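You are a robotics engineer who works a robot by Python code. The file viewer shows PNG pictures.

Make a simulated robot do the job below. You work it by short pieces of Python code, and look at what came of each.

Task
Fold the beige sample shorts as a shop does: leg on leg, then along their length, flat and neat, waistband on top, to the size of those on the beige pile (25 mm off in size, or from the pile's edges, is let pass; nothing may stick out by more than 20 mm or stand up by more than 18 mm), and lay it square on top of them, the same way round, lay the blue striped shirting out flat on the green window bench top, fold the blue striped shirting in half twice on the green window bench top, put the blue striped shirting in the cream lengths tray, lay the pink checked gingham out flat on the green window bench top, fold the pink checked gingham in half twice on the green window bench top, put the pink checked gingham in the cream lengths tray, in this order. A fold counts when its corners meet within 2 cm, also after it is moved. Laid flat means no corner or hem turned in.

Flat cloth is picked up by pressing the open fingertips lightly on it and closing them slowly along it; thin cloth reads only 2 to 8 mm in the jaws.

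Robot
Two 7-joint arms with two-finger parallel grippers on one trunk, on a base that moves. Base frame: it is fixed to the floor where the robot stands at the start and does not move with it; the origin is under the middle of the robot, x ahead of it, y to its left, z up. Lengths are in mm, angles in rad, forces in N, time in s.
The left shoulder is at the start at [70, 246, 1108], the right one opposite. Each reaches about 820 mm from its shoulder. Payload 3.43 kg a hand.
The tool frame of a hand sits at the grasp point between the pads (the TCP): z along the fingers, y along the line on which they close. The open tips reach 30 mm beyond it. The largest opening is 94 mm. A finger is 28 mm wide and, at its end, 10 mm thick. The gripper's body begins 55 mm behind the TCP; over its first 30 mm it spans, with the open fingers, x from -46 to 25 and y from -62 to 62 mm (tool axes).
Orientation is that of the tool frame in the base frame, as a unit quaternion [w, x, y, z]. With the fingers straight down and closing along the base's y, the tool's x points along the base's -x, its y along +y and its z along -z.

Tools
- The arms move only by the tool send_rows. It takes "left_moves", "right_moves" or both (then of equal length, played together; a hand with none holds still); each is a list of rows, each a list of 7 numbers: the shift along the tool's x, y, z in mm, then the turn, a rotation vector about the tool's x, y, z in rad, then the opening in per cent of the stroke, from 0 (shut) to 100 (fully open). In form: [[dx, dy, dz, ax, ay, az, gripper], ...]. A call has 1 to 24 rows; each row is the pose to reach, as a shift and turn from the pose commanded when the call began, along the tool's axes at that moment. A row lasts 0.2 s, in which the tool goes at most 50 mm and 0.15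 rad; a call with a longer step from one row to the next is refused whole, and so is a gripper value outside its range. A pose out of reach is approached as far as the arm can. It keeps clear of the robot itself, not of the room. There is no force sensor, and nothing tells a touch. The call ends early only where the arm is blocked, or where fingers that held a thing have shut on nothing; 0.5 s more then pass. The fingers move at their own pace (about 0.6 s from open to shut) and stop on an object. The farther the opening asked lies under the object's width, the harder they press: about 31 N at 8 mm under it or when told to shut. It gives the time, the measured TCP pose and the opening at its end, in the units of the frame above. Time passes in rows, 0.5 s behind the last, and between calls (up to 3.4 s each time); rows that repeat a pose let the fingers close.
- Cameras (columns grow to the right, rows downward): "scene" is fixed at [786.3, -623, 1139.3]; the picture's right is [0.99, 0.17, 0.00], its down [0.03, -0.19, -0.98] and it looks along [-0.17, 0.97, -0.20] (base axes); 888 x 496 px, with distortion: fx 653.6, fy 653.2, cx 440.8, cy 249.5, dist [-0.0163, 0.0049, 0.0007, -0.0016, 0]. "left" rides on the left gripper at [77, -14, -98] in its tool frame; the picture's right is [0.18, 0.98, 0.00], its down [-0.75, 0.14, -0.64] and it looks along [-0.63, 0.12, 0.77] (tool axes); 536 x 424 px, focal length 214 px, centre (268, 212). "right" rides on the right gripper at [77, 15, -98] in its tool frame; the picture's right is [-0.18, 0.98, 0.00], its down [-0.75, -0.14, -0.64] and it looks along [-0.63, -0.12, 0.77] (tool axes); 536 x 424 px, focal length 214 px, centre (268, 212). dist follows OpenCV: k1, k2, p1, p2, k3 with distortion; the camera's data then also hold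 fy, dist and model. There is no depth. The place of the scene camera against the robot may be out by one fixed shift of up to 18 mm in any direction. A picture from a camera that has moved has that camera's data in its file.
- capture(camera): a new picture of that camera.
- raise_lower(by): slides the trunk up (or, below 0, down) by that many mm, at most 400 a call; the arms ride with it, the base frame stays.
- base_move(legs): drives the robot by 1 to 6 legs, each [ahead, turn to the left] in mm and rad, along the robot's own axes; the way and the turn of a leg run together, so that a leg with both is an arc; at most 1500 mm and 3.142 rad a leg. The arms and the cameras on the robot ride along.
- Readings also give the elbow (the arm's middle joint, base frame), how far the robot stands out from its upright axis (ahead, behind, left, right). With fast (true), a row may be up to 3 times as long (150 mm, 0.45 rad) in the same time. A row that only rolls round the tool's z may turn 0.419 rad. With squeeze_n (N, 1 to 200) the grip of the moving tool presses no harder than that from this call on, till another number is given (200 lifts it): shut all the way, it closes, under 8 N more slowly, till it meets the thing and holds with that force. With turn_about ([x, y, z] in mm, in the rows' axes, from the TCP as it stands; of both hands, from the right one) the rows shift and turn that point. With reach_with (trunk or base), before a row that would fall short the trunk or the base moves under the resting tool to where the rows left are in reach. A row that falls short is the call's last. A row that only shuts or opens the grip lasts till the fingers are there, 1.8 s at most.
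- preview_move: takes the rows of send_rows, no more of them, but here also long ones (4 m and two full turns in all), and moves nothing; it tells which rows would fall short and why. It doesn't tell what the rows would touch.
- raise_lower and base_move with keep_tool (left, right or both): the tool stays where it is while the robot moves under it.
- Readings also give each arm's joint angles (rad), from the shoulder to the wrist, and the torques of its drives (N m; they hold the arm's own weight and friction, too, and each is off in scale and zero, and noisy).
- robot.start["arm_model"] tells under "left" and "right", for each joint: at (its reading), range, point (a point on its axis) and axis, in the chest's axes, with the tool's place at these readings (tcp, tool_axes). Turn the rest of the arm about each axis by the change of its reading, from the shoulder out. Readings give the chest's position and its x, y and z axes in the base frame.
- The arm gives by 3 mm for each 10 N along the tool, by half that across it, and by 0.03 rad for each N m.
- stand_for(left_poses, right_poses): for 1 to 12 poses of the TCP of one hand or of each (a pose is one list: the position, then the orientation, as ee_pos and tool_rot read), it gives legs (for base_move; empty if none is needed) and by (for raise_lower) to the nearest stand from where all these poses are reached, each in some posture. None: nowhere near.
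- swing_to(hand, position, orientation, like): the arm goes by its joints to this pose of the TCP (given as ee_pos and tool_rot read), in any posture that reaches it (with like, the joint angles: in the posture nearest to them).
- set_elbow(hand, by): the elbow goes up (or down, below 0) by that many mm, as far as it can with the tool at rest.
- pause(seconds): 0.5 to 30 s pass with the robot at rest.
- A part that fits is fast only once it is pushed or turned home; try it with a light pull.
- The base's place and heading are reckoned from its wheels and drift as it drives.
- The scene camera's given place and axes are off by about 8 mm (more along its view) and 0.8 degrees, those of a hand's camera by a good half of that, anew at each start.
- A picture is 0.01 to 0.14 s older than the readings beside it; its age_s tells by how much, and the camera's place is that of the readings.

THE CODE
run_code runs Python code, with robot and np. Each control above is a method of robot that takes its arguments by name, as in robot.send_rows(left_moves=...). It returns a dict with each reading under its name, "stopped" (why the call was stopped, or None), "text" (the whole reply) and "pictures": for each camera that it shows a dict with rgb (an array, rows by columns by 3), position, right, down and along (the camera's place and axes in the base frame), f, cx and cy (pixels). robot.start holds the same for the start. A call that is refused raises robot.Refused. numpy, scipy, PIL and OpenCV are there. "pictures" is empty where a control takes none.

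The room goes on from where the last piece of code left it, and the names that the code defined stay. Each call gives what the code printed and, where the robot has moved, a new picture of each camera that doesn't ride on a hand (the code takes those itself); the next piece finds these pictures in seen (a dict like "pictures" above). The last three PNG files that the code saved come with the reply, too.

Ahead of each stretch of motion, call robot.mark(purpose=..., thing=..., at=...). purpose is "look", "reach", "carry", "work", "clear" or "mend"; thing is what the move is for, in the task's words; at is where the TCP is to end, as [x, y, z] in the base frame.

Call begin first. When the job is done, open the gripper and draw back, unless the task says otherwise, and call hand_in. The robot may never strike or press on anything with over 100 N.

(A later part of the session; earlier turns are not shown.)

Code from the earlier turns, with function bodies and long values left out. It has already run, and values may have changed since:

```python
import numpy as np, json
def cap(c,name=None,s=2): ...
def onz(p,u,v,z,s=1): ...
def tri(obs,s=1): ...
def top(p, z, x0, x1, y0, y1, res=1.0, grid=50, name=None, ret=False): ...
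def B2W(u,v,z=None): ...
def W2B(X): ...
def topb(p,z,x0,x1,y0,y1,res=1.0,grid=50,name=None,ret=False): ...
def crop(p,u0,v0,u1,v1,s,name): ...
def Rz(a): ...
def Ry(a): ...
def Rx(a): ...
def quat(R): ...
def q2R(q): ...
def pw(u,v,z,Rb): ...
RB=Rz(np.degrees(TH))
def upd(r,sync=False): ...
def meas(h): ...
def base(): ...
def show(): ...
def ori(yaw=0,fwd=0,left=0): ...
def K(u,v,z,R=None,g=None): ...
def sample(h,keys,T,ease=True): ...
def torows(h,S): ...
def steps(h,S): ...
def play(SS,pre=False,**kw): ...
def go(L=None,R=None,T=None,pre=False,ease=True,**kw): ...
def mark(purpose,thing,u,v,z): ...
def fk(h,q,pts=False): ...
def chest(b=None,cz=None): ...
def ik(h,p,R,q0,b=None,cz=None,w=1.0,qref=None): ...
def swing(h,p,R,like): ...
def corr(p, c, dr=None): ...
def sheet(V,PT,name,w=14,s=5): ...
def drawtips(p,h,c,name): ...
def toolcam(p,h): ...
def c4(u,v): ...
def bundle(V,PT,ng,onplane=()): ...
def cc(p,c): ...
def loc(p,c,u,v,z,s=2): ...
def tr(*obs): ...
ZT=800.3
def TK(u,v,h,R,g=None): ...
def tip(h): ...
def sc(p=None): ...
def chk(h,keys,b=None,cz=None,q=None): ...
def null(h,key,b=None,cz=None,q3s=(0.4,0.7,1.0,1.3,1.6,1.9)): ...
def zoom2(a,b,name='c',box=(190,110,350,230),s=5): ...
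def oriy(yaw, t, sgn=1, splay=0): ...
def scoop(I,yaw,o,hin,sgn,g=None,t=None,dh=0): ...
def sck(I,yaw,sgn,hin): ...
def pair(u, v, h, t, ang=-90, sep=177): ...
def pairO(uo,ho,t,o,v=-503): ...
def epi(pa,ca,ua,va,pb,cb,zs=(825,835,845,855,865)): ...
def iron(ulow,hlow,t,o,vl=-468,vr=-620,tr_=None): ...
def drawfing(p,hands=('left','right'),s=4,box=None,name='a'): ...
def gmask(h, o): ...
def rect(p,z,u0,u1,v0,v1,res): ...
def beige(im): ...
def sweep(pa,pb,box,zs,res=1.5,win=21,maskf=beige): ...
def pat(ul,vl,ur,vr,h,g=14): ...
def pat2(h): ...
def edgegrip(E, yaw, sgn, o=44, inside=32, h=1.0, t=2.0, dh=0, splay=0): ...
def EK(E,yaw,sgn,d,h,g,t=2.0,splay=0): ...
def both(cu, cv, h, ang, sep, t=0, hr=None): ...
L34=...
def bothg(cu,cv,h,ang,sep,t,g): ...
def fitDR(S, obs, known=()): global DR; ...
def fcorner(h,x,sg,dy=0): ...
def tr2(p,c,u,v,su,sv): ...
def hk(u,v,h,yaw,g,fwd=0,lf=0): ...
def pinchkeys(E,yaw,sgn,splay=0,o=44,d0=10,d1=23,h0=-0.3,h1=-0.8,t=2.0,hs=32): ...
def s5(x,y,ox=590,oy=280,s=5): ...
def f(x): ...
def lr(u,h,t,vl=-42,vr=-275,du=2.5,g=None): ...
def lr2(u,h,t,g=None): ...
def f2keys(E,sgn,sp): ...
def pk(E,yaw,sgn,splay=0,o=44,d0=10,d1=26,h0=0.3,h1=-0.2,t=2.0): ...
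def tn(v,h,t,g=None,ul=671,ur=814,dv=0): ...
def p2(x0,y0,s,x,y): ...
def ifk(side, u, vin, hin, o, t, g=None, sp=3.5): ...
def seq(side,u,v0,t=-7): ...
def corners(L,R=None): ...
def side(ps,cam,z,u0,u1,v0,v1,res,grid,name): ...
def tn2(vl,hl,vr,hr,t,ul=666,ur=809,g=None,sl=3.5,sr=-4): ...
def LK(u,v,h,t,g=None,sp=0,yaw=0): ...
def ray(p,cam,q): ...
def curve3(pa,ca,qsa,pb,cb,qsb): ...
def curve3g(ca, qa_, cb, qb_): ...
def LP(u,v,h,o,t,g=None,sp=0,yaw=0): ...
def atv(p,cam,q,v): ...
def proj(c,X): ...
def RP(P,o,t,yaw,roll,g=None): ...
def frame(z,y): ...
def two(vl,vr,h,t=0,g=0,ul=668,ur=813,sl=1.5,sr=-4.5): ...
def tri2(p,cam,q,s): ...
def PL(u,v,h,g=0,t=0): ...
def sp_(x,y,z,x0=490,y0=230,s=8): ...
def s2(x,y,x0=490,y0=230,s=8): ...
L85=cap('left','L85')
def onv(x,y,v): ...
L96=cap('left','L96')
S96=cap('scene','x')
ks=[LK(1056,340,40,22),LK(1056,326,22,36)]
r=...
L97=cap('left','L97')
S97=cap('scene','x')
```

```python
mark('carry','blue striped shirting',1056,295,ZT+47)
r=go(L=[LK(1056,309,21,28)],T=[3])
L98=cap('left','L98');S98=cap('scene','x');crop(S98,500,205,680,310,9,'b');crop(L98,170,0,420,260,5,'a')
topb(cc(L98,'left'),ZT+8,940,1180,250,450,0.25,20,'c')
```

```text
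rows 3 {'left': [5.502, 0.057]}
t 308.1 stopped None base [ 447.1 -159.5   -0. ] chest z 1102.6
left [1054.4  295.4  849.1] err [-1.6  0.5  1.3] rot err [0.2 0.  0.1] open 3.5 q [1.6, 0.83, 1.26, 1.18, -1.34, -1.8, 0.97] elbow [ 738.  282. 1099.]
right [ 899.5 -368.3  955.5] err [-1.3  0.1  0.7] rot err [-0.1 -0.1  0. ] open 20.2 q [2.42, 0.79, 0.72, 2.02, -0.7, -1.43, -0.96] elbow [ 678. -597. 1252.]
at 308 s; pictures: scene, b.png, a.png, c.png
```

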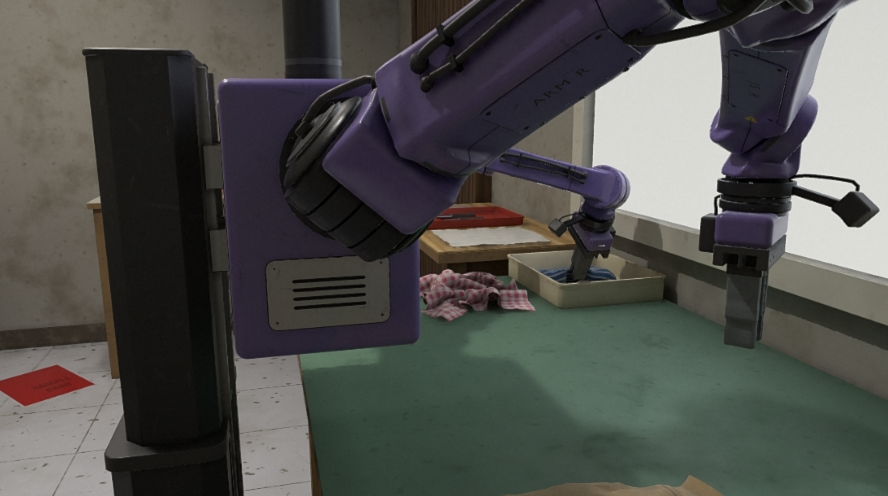

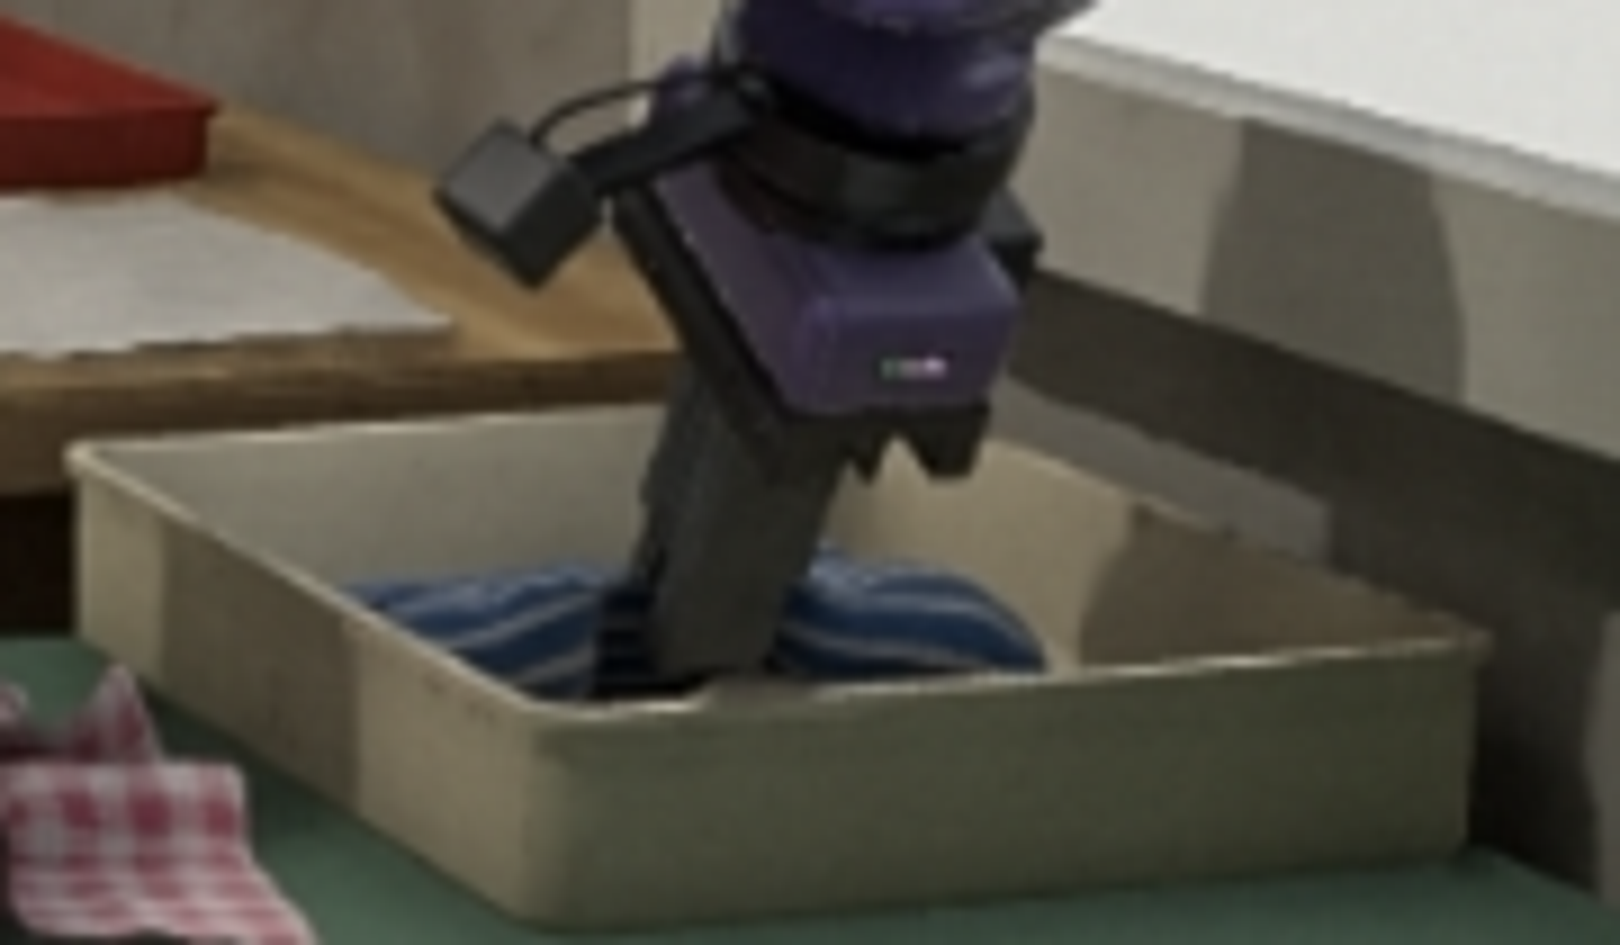

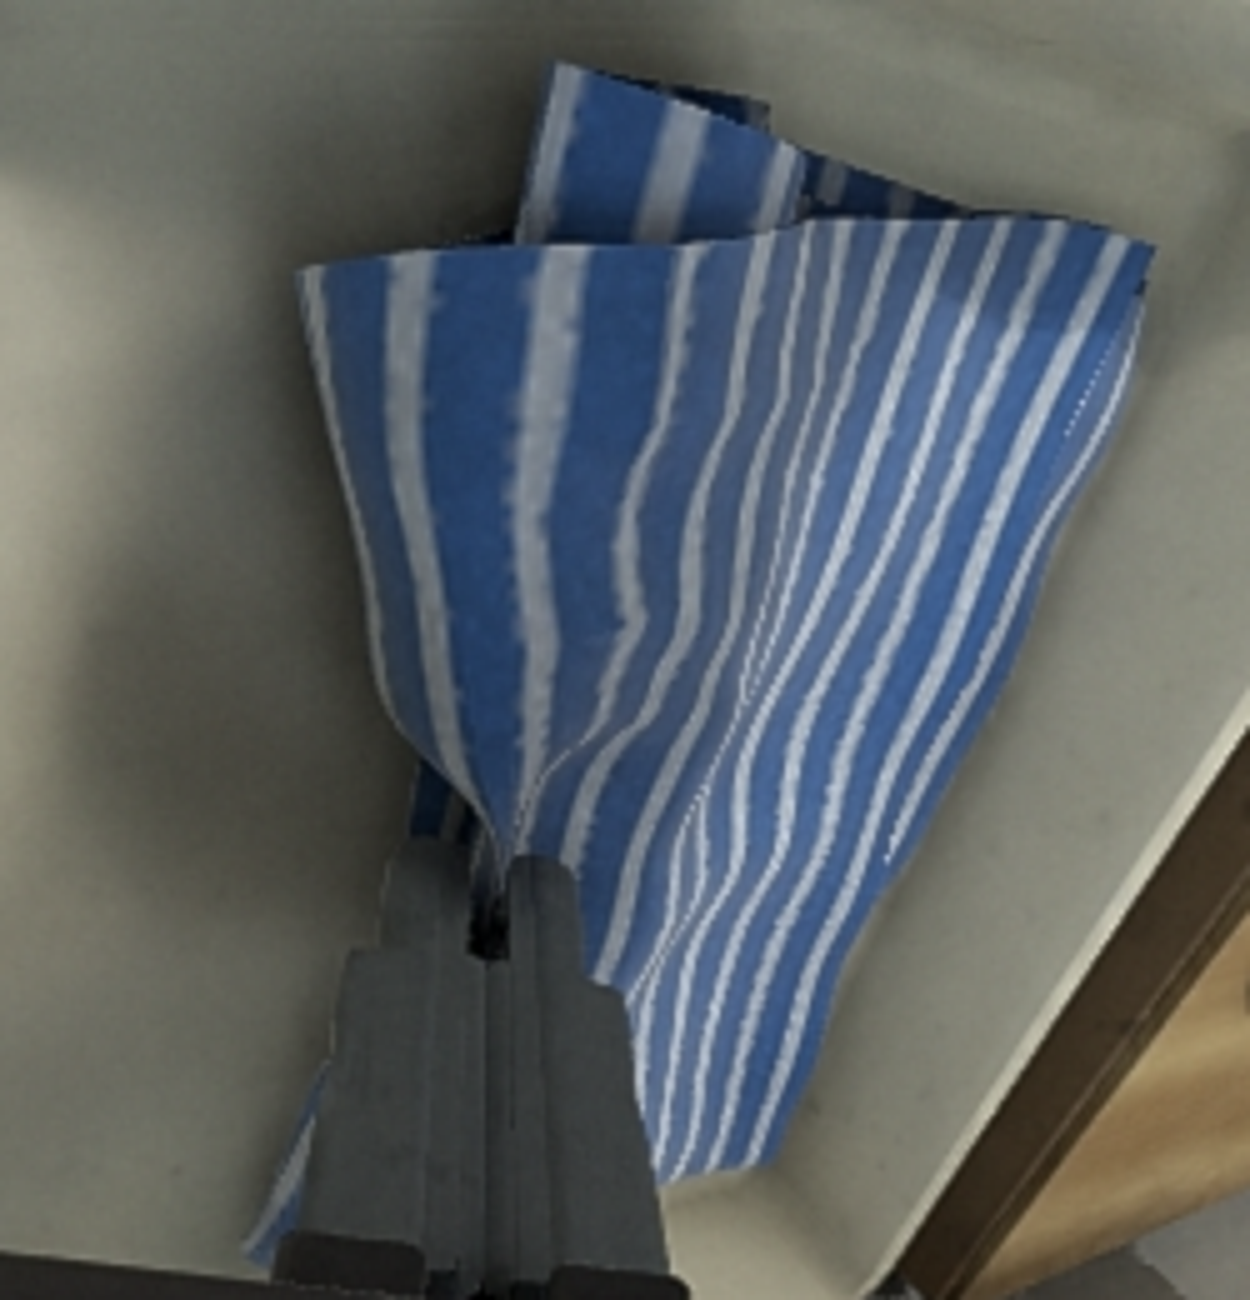

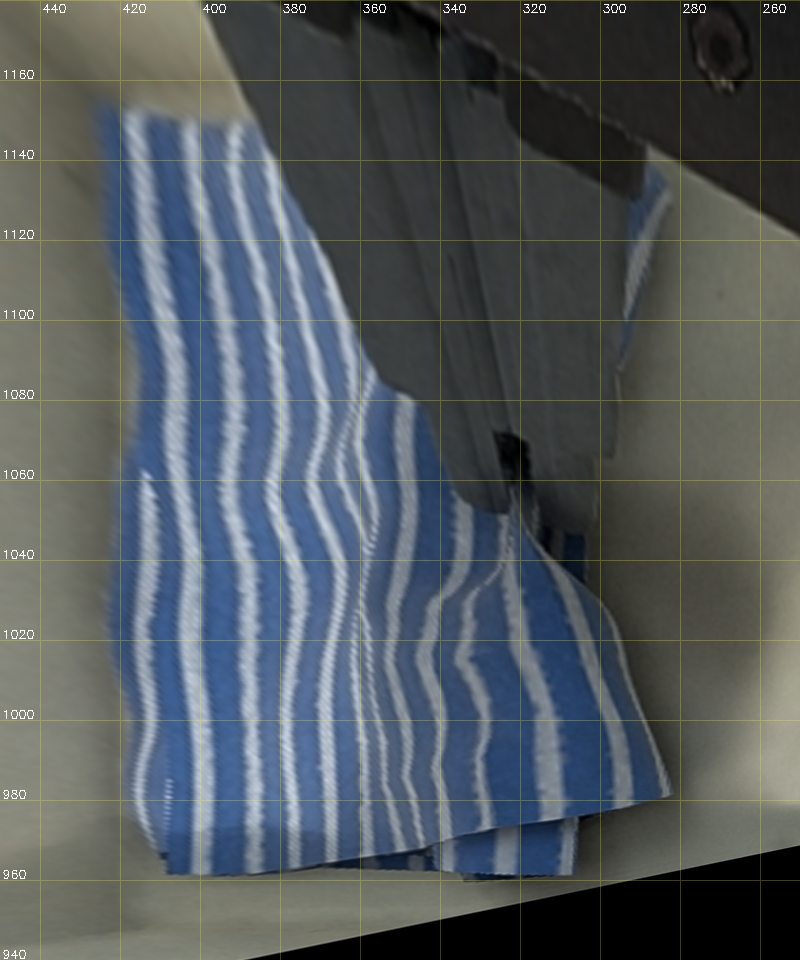

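```python
mark('clear','blue striped shirting',1020,275,ZT+150)
ks=[ifk('L',1056,307.5,20.5,20,28,sp=0),ifk('L',1056,294,46,24,28,sp=0),LK(1045,285,90,18,g=30),LK(1020,280,120,8,g=40)]
r=go(L=ks,T=[3,3,2,3],pre=True)
if 'short' not in r['text']: r=go(L=ks,T=[3,3,2,3])
L99=cap('left','L99');S99=cap('scene','x');crop(S99,500,205,680,310,9,'b');crop(L99,130,20,430,270,4,'a')
topb(cc(L99,'left'),ZT+8,940,1180,250,450,0.25,20,'c')
```

```text
rows 11 {'left': [22.598, 0.105]}
every row is in reach
rows 11 {'left': [22.598, 0.105]}
t 310.9 stopped None base [ 447.1 -159.5   -0. ] chest z 1103.9
left [1018.1  275.6  951.3] err [-1.9 -0.2  1.3] rot err [ 0.1 -0.4 -0.1] open 40.5 q [1.78, 1.05, 1.38, 1.36, -0.95, -1.98, 0.96] elbow [ 690.  324. 1133.]
right [ 899.7 -368.4  955.4] err [-1.1  0.   0.6] rot err [-0.1 -0.1  0. ] open 20.2 q [2.42, 0.79, 0.72, 2.02, -0.7, -1.43, -0.96] elbow [ 678. -597. 1253.]
at 311 s; pictures: scene, b.png, a.png, c.png
```

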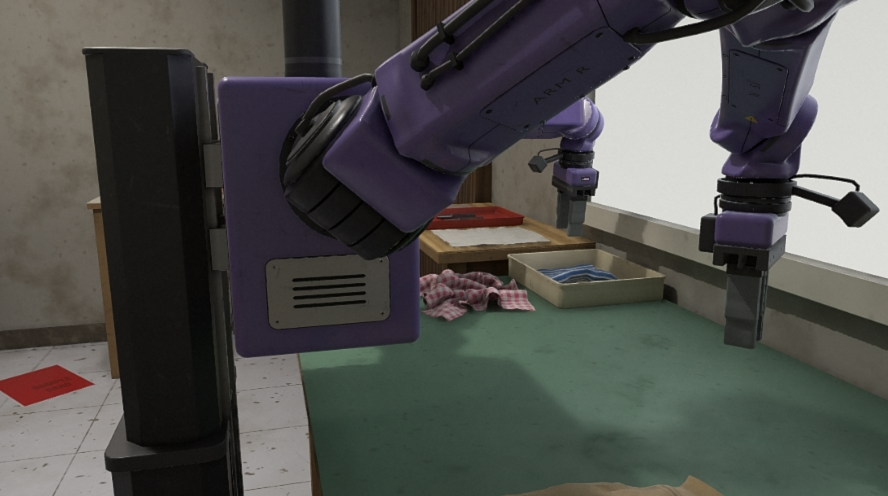

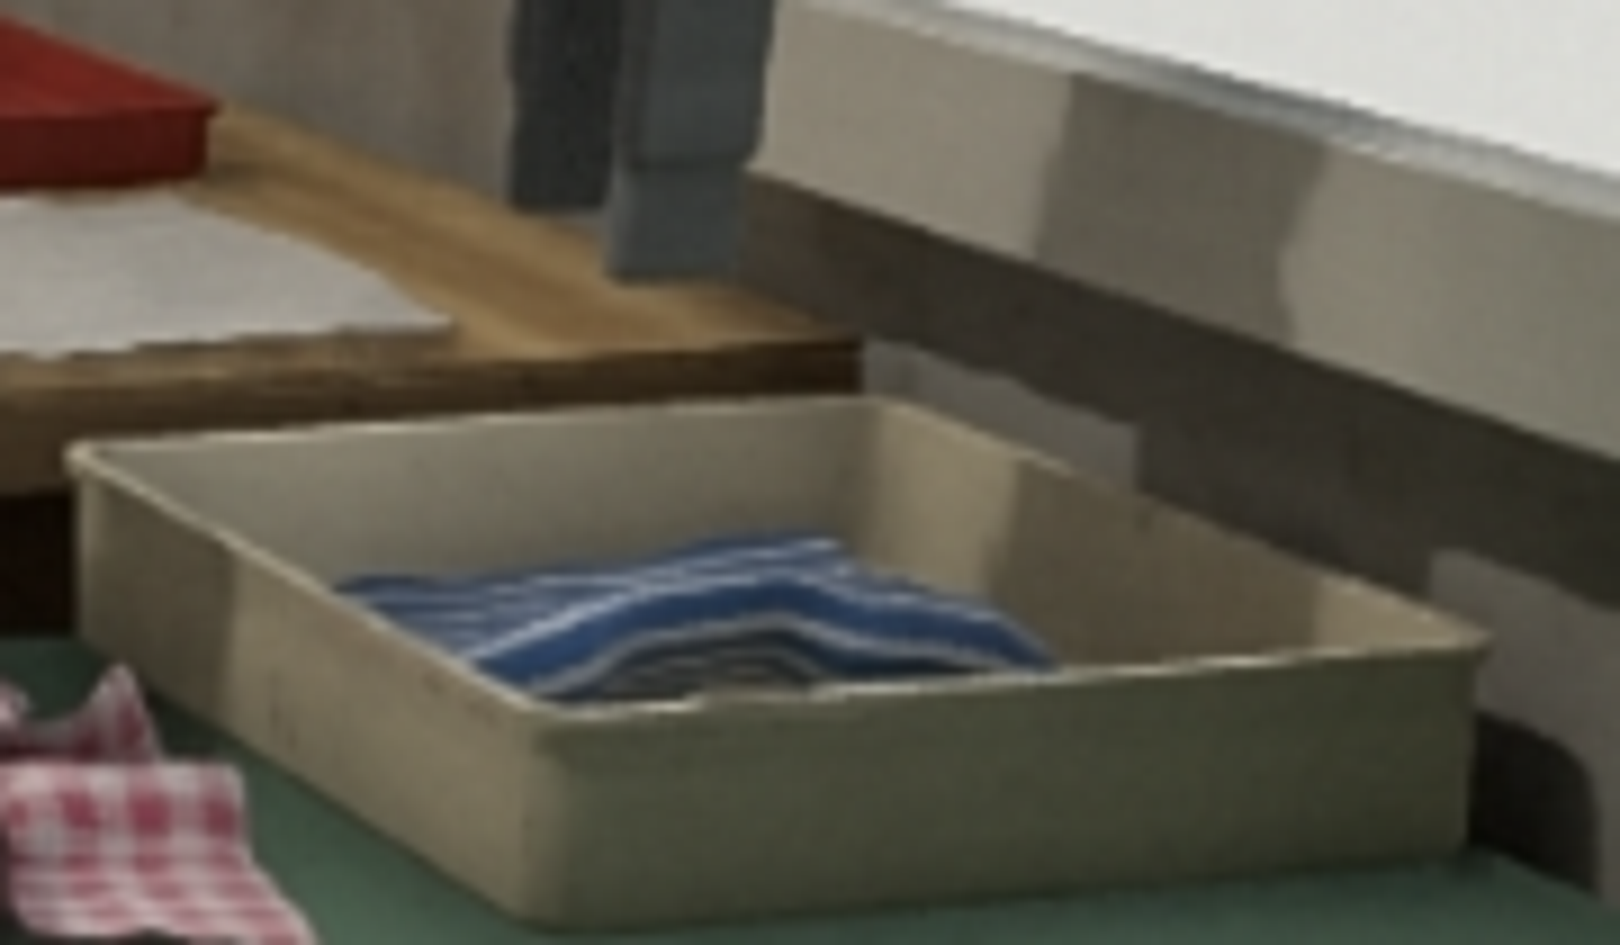

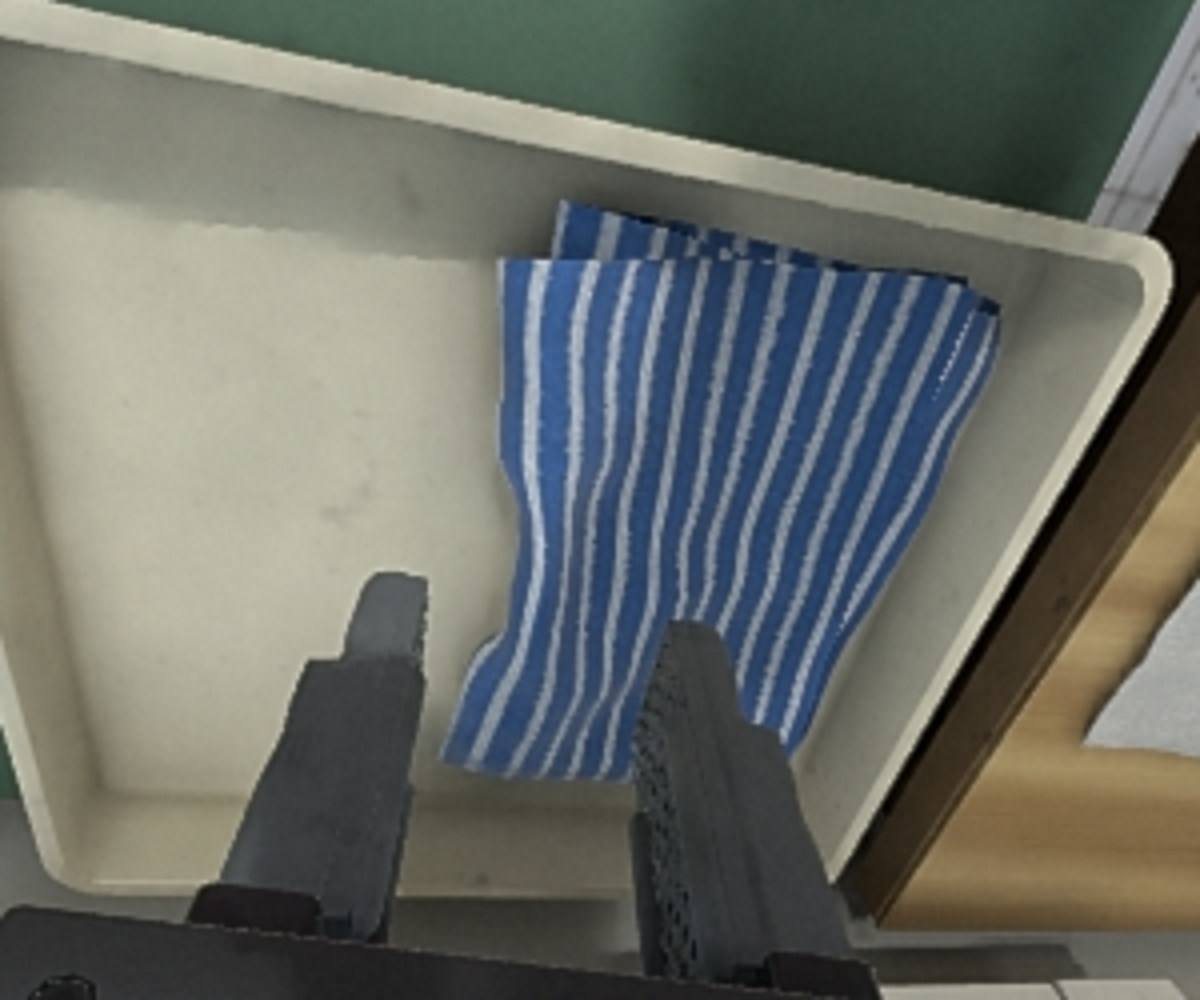

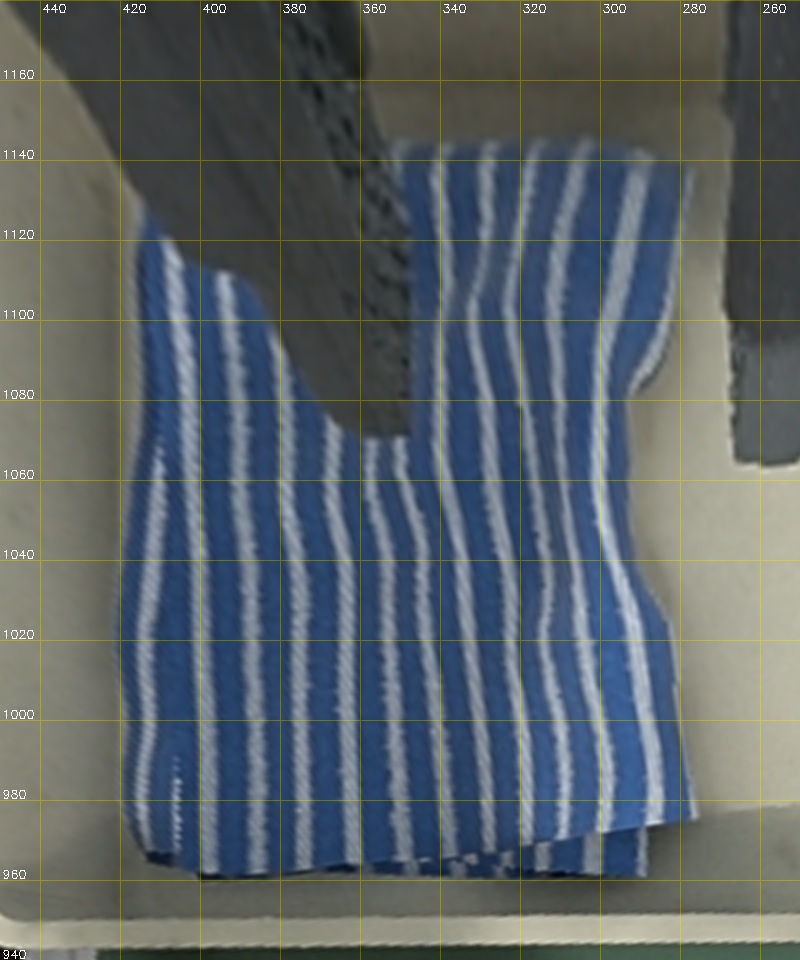

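```python
crop(L99,340,70,400,120,20,'a')
topb(cc(L85,'left'),ZT+8,660,960,90,470,0.3,20,'b')
topb(cc(L34,'left'),ZT+8,660,960,90,470,0.3,20,'c')
```

```text
at 311 s; pictures: a.png, b.png, c.png
```

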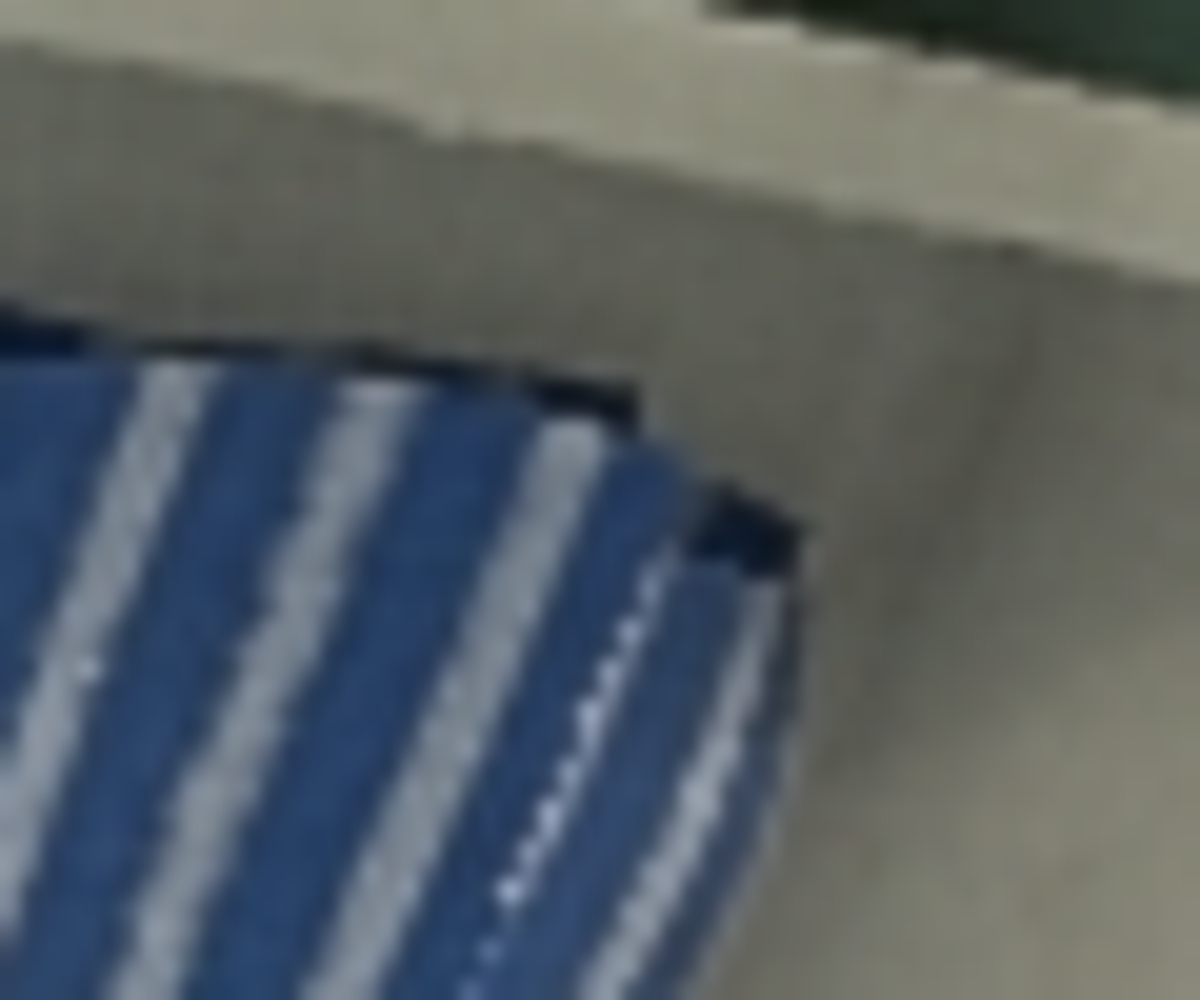

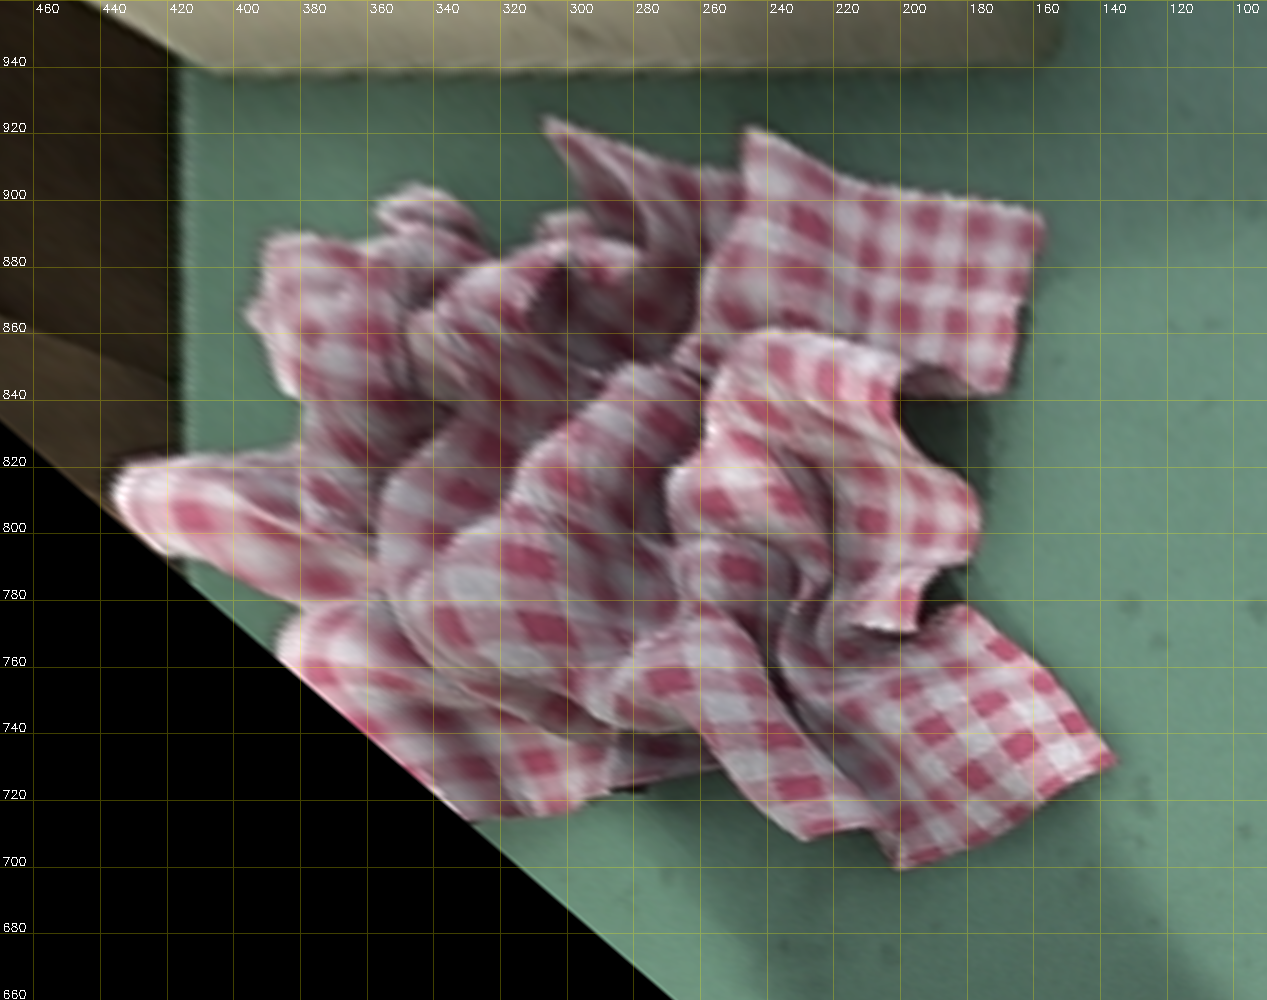

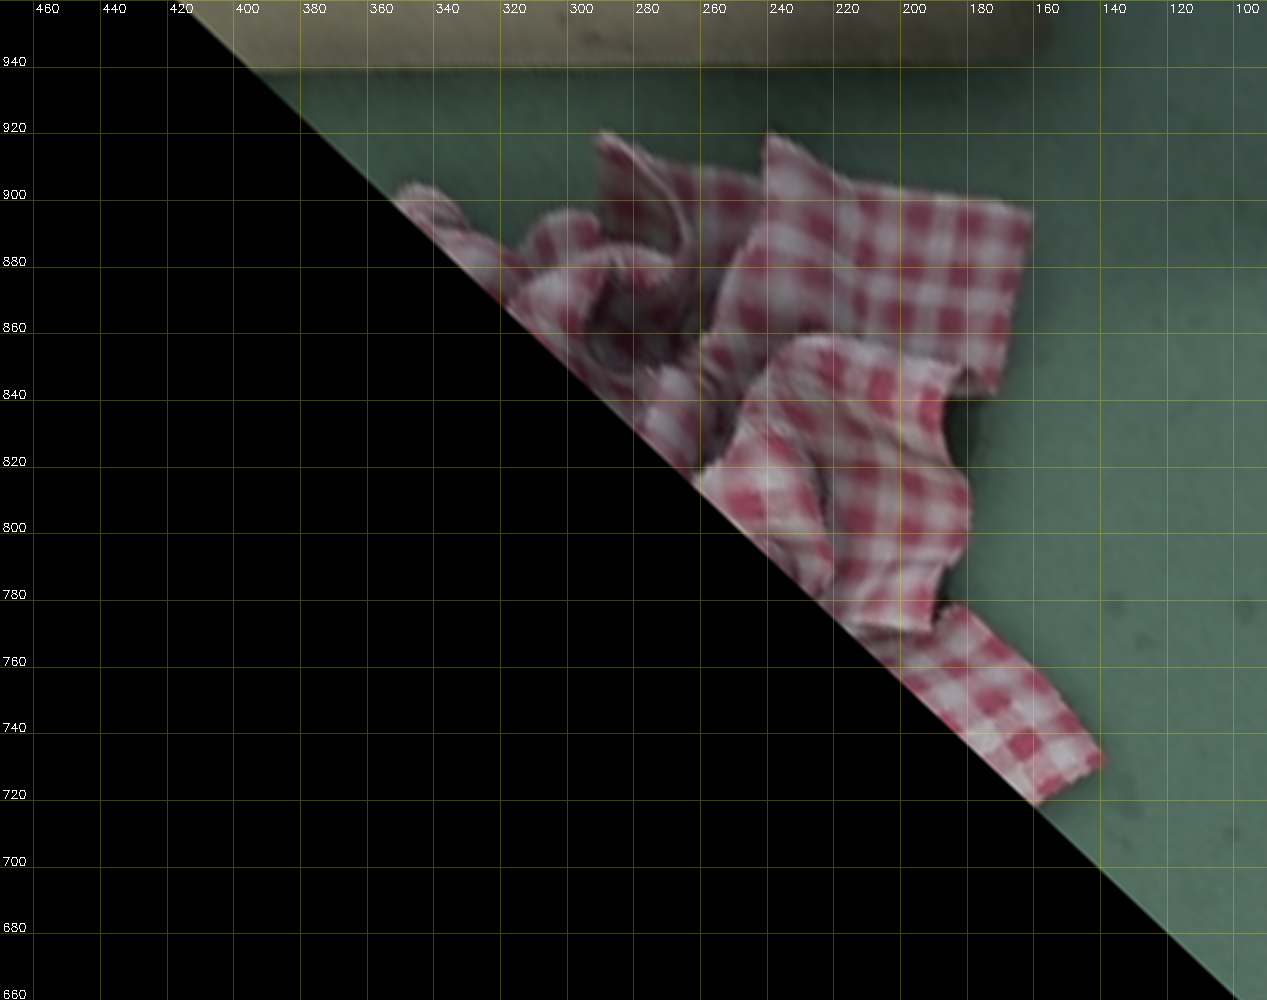

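```python
for nm in ['L33','L34','L35','L36','L37','L38','L39','L40','L41','L42','L43','L44','L45','L46','L47','L48','L49','L50','L51']:
    out=[]
    for c,k in(('left',nm),('right','R'+nm[1:])):
        p=globals().get(k)
        if p is None: continue
        # tool pose from camera pose
        A=np.column_stack([W2B(p[x]) for x in('right','down','along')])
        Ct=np.array([[0.18,0.98,0],[-0.75,0.14,-0.64],[-0.63,0.12,0.77]]).T if c=='left' else np.array([[-0.18,0.98,0],[-0.75,-0.14,-0.64],[-0.63,-0.12,0.77]]).T
        R=A@np.linalg.inv(Ct);o=np.array([77,-14 if c=='left' else 15,-98.]);P=W2B(p['position'])-R@o+30*R[:,2]-[0,0,ZT]
        out.append((P.round().astype(int).tolist(),'z',R[:,2].round(2).tolist(),'x',R[:,0].round(1).tolist()))
    print(nm,out)
```

```text
L33 [([514, 177, 1], 'z', [-0.01, 0.03, -1.0], 'x', [-1.0, -0.3, -0.0]), ([679, 184, 2], 'z', [-0.03, 0.04, -1.0], 'x', [1.0, -0.2, -0.0])]
L34 [([707, 4, 300], 'z', [0.28, 0.19, -0.94], 'x', [-0.6, 0.8, -0.0]), ([817, -148, 301], 'z', [0.28, 0.19, -0.94], 'x', [0.6, -0.8, -0.0])]
L35 [([862, -25, 396], 'z', [0.41, 0.13, -0.9], 'x', [-0.3, 1.0, -0.0]), ([938, -255, 396], 'z', [0.41, 0.13, -0.9], 'x', [0.3, -1.0, -0.0])]
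L36 [([672, -35, 5], 'z', [0.15, 0.0, -0.99], 'x', [0.0, 1.0, -0.0]), ([672, -276, 6], 'z', [0.15, 0.0, -0.99], 'x', [0.0, -1.0, -0.0])]
L37 [([669, -25, 101], 'z', [-0.0, -0.01, -1.0], 'x', [-0.0, 1.0, -0.0]), ([670, -285, 101], 'z', [-0.0, -0.01, -1.0], 'x', [0.0, -1.0, 0.0])]
L38 [([979, -41, 56], 'z', [-0.0, -0.0, -1.0], 'x', [0.0, 1.0, -0.0]), ([980, -279, 56], 'z', [-0.0, -0.01, -1.0], 'x', [-0.0, -1.0, 0.0])]
L39 [([987, -43, 1], 'z', [-0.03, 0.0, -1.0], 'x', [0.0, 1.0, -0.0]), ([990, -274, 2], 'z', [-0.02, -0.0, -1.0], 'x', [-0.0, -1.0, -0.0])]
L40 [([700, -43, 46], 'z', [0.14, 0.0, -0.99], 'x', [0.0, 1.0, -0.0]), ([702, -275, 46], 'z', [0.13, -0.0, -0.99], 'x', [0.0, -1.0, -0.0])]
L41 [([678, -40, 6], 'z', [0.15, -0.0, -0.99], 'x', [0.0, 1.0, -0.0]), ([679, -272, 7], 'z', [0.15, -0.0, -0.99], 'x', [0.0, -1.0, -0.0])]
L42 [([690, -40, 111], 'z', [-0.0, -0.0, -1.0], 'x', [-0.0, 1.0, -0.0]), ([691, -272, 111], 'z', [-0.0, -0.01, -1.0], 'x', [0.0, -1.0, 0.0])]
L43 [([672, -282, 24], 'z', [0.06, 0.03, -1.0], 'x', [-1.0, 0.0, -0.1]), ([813, -282, 25], 'z', [-0.06, 0.03, -1.0], 'x', [1.0, 0.0, -0.1])]
L44 [([672, -267, 3], 'z', [0.06, 0.03, -1.0], 'x', [-1.0, 0.0, -0.1]), ([813, -266, 3], 'z', [-0.05, 0.03, -1.0], 'x', [1.0, 0.0, -0.1])]
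L45 [([671, -63, 38], 'z', [0.06, -0.24, -0.97], 'x', [-1.0, -0.0, -0.1]), ([813, -60, 39], 'z', [-0.06, -0.24, -0.97], 'x', [1.0, -0.0, -0.1])]
L46 [([671, -63, 38], 'z', [0.06, -0.24, -0.97], 'x', [-1.0, -0.0, -0.1]), ([813, -60, 39], 'z', [-0.06, -0.24, -0.97], 'x', [1.0, -0.0, -0.1])]
L47 [([669, -53, 10], 'z', [0.06, -0.18, -0.98], 'x', [-1.0, -0.0, -0.1]), ([813, -42, 10], 'z', [-0.06, -0.18, -0.98], 'x', [1.0, -0.0, -0.1])]
L48 [([660, 8, 111], 'z', [-0.0, -0.0, -1.0], 'x', [-1.0, 0.0, -0.0]), ([850, -79, 111], 'z', [0.0, -0.01, -1.0], 'x', [1.0, -0.0, -0.0])]
L49 [([667, -24, 26], 'z', [0.06, -0.13, -0.99], 'x', [-1.0, -0.0, -0.1]), ([809, -13, 26], 'z', [-0.06, -0.13, -0.99], 'x', [1.0, -0.0, -0.1])]
L50 [([668, -40, 9], 'z', [0.06, -0.12, -0.99], 'x', [-1.0, -0.0, -0.1]), ([808, -30, 8], 'z', [-0.06, -0.13, -0.99], 'x', [1.0, -0.0, -0.1])]
L51 [([664, -61, 17], 'z', [0.06, -0.12, -0.99], 'x', [-1.0, -0.0, -0.1]), ([808, -51, 17], 'z', [-0.06, -0.12, -0.99], 'x', [1.0, -0.0, -0.1])]
at 311 s; pictures: none, as the robot has not moved
```

```python
mark('reach','pink checked gingham',815,215,ZT+160)
k=TK(815,215,130,oriy(22,2,1),44)
r=go(L=[k],T=[7],pre=True)
print(robot.stand_for(left_poses=[[*map(float,B2W(730,167,ZT+30)),*quat(RB@oriy(38,2,1))]],right_poses=[[*map(float,B2W(885,184,ZT+30)),*quat(RB@oriy(-12,2,-1))]]))
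for b in [(409,-171,35),(409,-171,40)]:
    chk('left',[k,TK(730,167,0,oriy(38,2,1))],b=b);chk('right',[TK(885,184,0,oriy(-12,2,-1))],b=b)
if 'short' not in r['text']: r=go(L=[k],T=[7])
L100=cap('left','L100')
topb(cc(L100,'left'),ZT+3,660,960,90,470,0.3,20,'b')
```

```text
rows 7 {'left': [38.055, 0.071]}
every row is in reach
{'stopped': None, 'text': 'legs: [[0.0, -1.571], [-225.0, 0.0], [0.0, 1.833]]\nby: 0.0', 'legs': [[0.0, -1.571], [-225.0, 0.0], [0.0, 1.833]], 'by': 0.0, 'pictures': {}}
left [815. 214. 960.] q [ 1.79  0.42  1.4   1.41 -0.79 -1.88  1.35] err 0.0 elbow [ 495.  300. 1159.]
left [731. 166. 830.] q [ 1.64  0.58  1.26  1.84 -1.13 -1.58  1.77] err 0.0 elbow [ 459.  329. 1112.]
right [885. 183. 830.] q [ 1.74 -0.07  0.92  0.93 -0.62 -1.34 -1.12] err 0.0 elbow [ 816. -132. 1135.]
left [815. 214. 960.] q [ 1.77  0.27  1.43  1.29 -0.78 -1.89  1.3 ] err 0.0 elbow [ 490.  281. 1156.]
left [731. 166. 830.] q [ 1.63  0.45  1.28  1.74 -1.11 -1.59  1.72] err 0.0 elbow [ 450.  314. 1111.]
right [885. 183. 830.] q [ 1.8   0.08  0.88  1.1  -0.66 -1.28 -1.06] err 0.0 elbow [ 840. -129. 1152.]
rows 7 {'left': [38.055, 0.071]}
t 312.9 stopped None base [ 447.1 -159.5   -0. ] chest z 1104.8
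left [814.6 213.7 960.6] err [-0.8 -0.3  0.3] rot err [ 0.1 -0.1  0.1] open 43.5 q [1.93, 1.64, 1.37, 2.26, -0.76, -2.16, 1.77] elbow [ 532.  379. 1102.]
right [ 899.7 -368.3  955.4] err [-1.   0.1  0.6] rot err [-0.1 -0.1  0. ] open 20.2 q [2.42, 0.79, 0.72, 2.02, -0.71, -1.42, -0.96] elbow [ 679. -597. 1254.]
at 313 s; pictures: scene, L100.png, b.png
```

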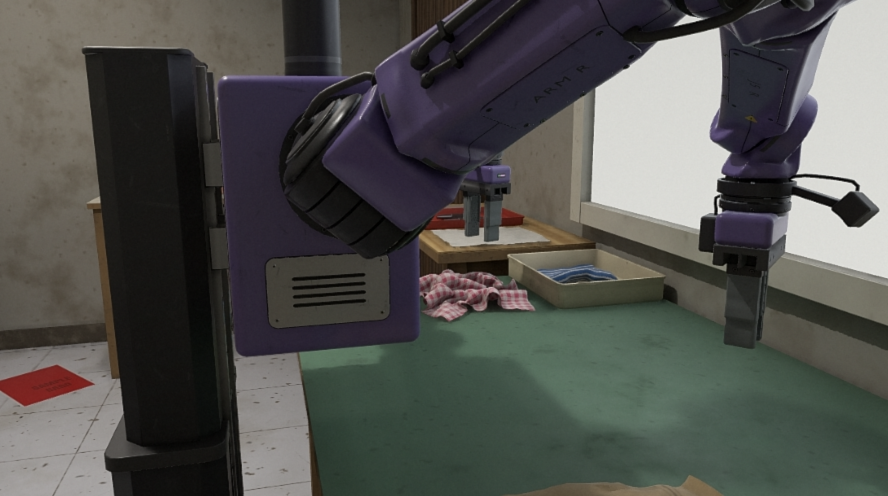

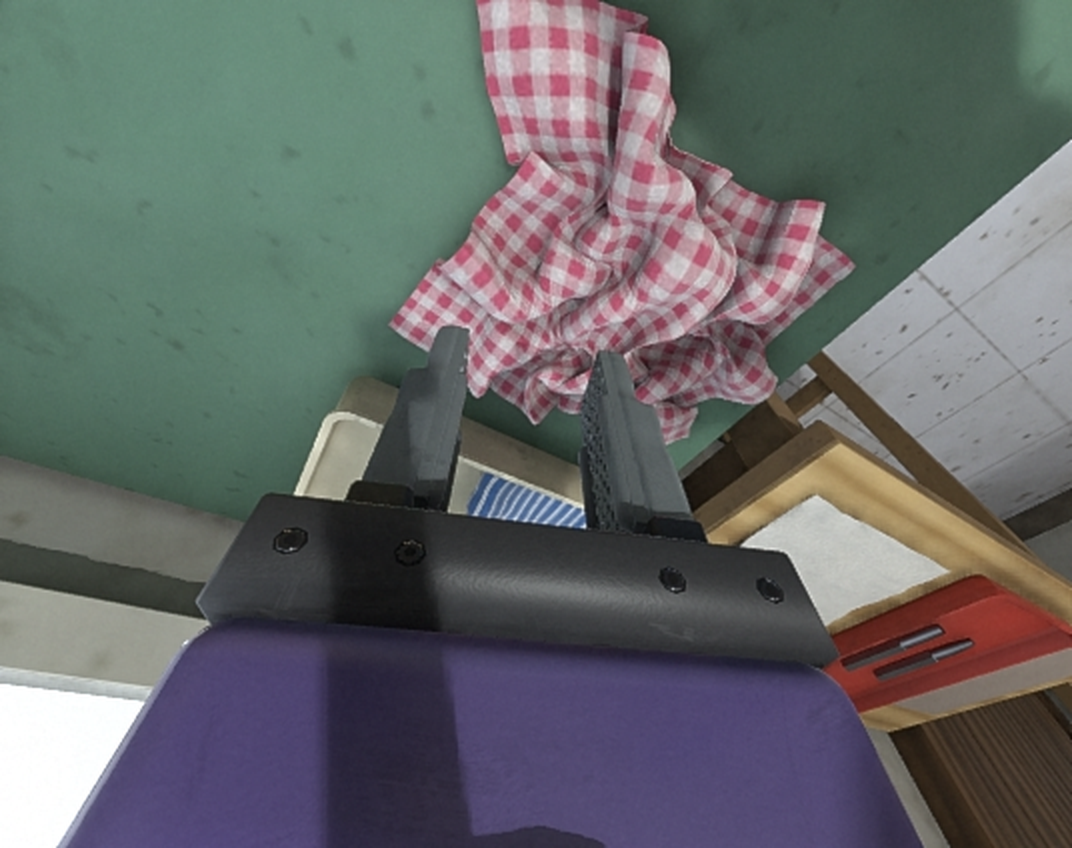

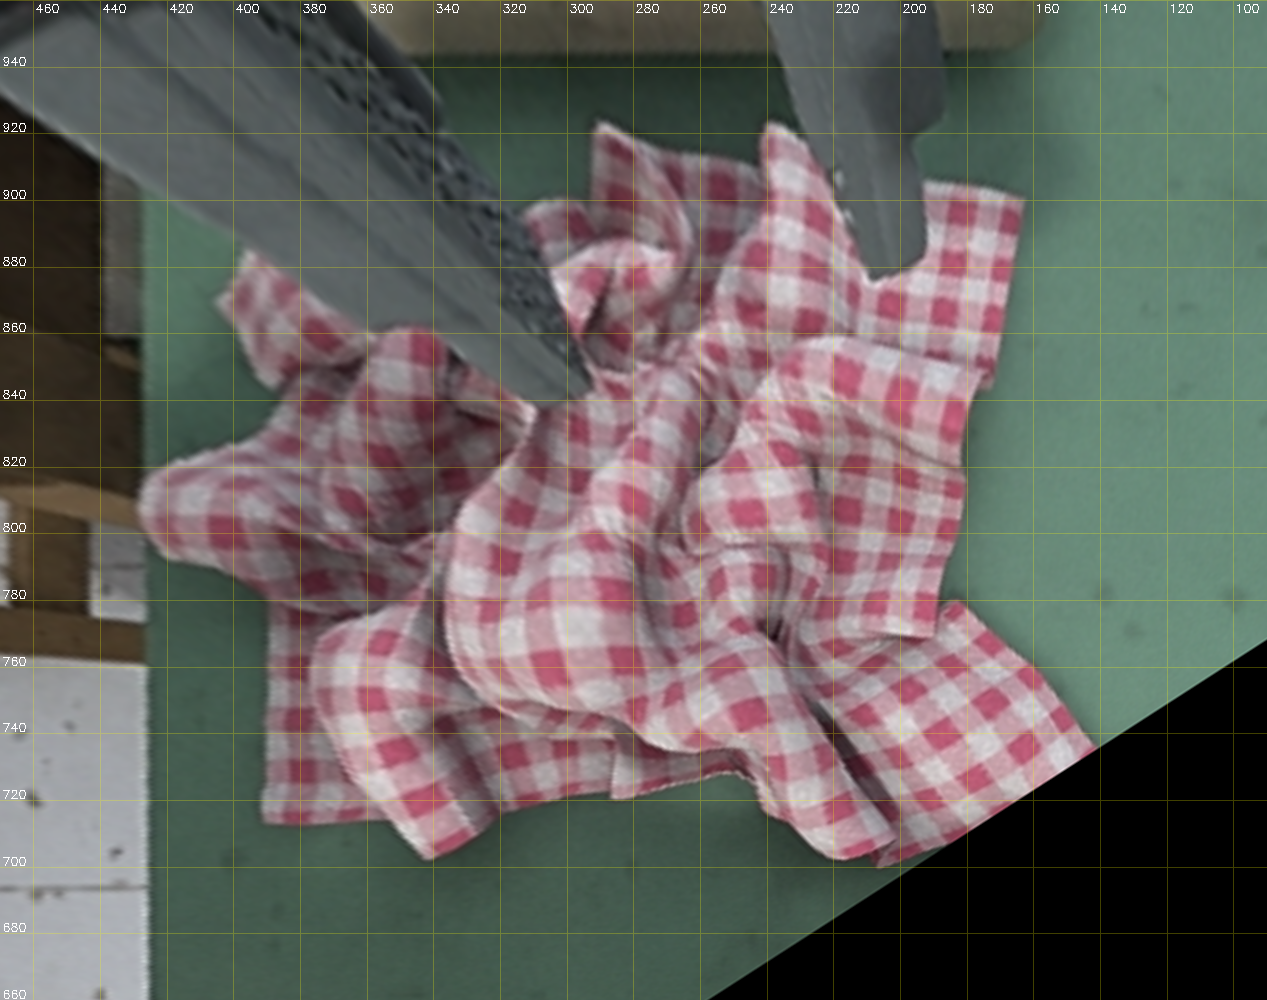

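```python
mark('reach','pink checked gingham',815,215,ZT+160)
r=robot.base_move(legs=[[-42,0.66]],keep_tool='left');upd(r,True);print(r['stopped'],r['text'][:300]);show()
```

```text
None time: 319.2
left_ee_pos: [647.4, 533.5, 960.6]
left_tool_rot: [-0.006, -0.399, 0.917, 0.018]
left_opening: 43.5
left_joint angles: [1.745, 0.358, 1.464, 1.374, -0.808, -1.925, 1.358]
left_joint torques: [18.85, 0.72, 7.44, -1.19, -0.05, -0.04, 0.05]
left_elbow: [321.0, 471.0, 1150.0]
right_ee_pos: [
t 319.2 stopped None base [ 408.9 -167.9   38.1] chest z 1104.2
left [810.2 217.7 960.6] err [0. 0. 0.] rot err [0. 0. 0.] open 43.5 q [1.74, 0.36, 1.46, 1.37, -0.81, -1.92, 1.36] elbow [ 487.  296. 1150.]
right [894.1 -56.8 955.7] err [0. 0. 0.] rot err [0. 0. 0.] open 20.2 q [2.43, 0.78, 0.71, 2.02, -0.7, -1.42, -0.97] elbow [ 861. -372. 1256.]
at 319 s; pictures: scene
```

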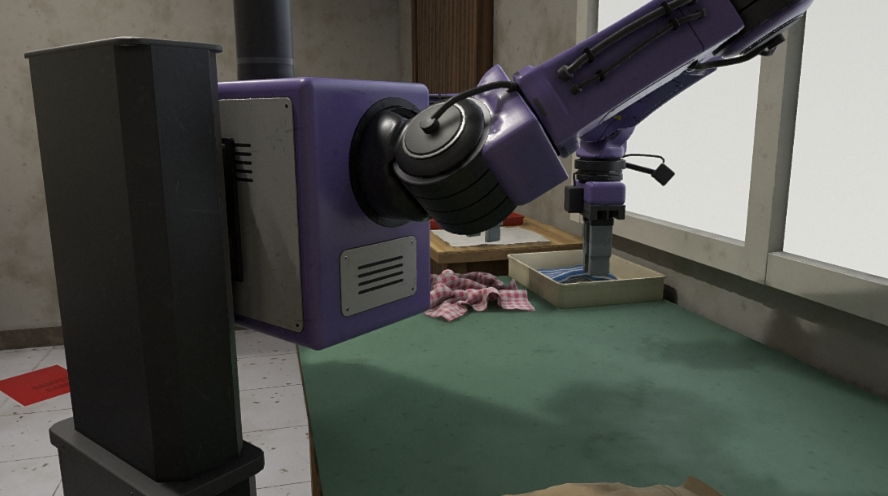

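```python
EA=(882,166);yA=-10.5;EB=(745.5,151.5);yB=38
mark('reach','pink checked gingham',812,167,ZT+75)
Lk=[EK(EB,yB,1,16,95,44,2,2),EK(EB,yB,1,8,45,44,2,2)]
Rk=[EK(EA,yA,-1,-45,85,36,2,-2),EK(EA,yA,-1,8,45,44,2,-2)]
r=go(L=Lk,R=Rk,T=[5,3],pre=True)
if 'short' not in r['text']: r=go(L=Lk,R=Rk,T=[5,3])
L101=cap('left','x');R101=cap('right','x')
topb(cc(L101,'left'),ZT+2,680,820,110,250,0.2,10,'a');topb(cc(R101,'right'),ZT+2,810,950,110,250,0.2,10,'b')
```

```text
rows 8 {'left': [25.307, 0.072], 'right': [43.066, 0.016]}
every row is in reach
rows 8 {'left': [25.307, 0.072], 'right': [43.066, 0.016]}
t 321.3 stopped None base [ 408.9 -167.9   38.1] chest z 1104.0
left [740.5 156.3 875.3] err [ 0.1 -0.   0. ] rot err [-0.1 -0.   0. ] open 43.5 q [1.7, 0.48, 1.32, 1.8, -1.04, -1.66, 1.81] elbow [ 457.  317. 1132.]
right [883.6 172.7 875.3] err [-0.7  0.   0. ] rot err [-0.2  0.1  0. ] open 44.3 q [1.88, 0.09, 0.92, 1.13, -0.57, -1.36, -1.09] elbow [ 840. -148. 1175.]
at 321 s; pictures: scene, x.png, a.png, b.png
```

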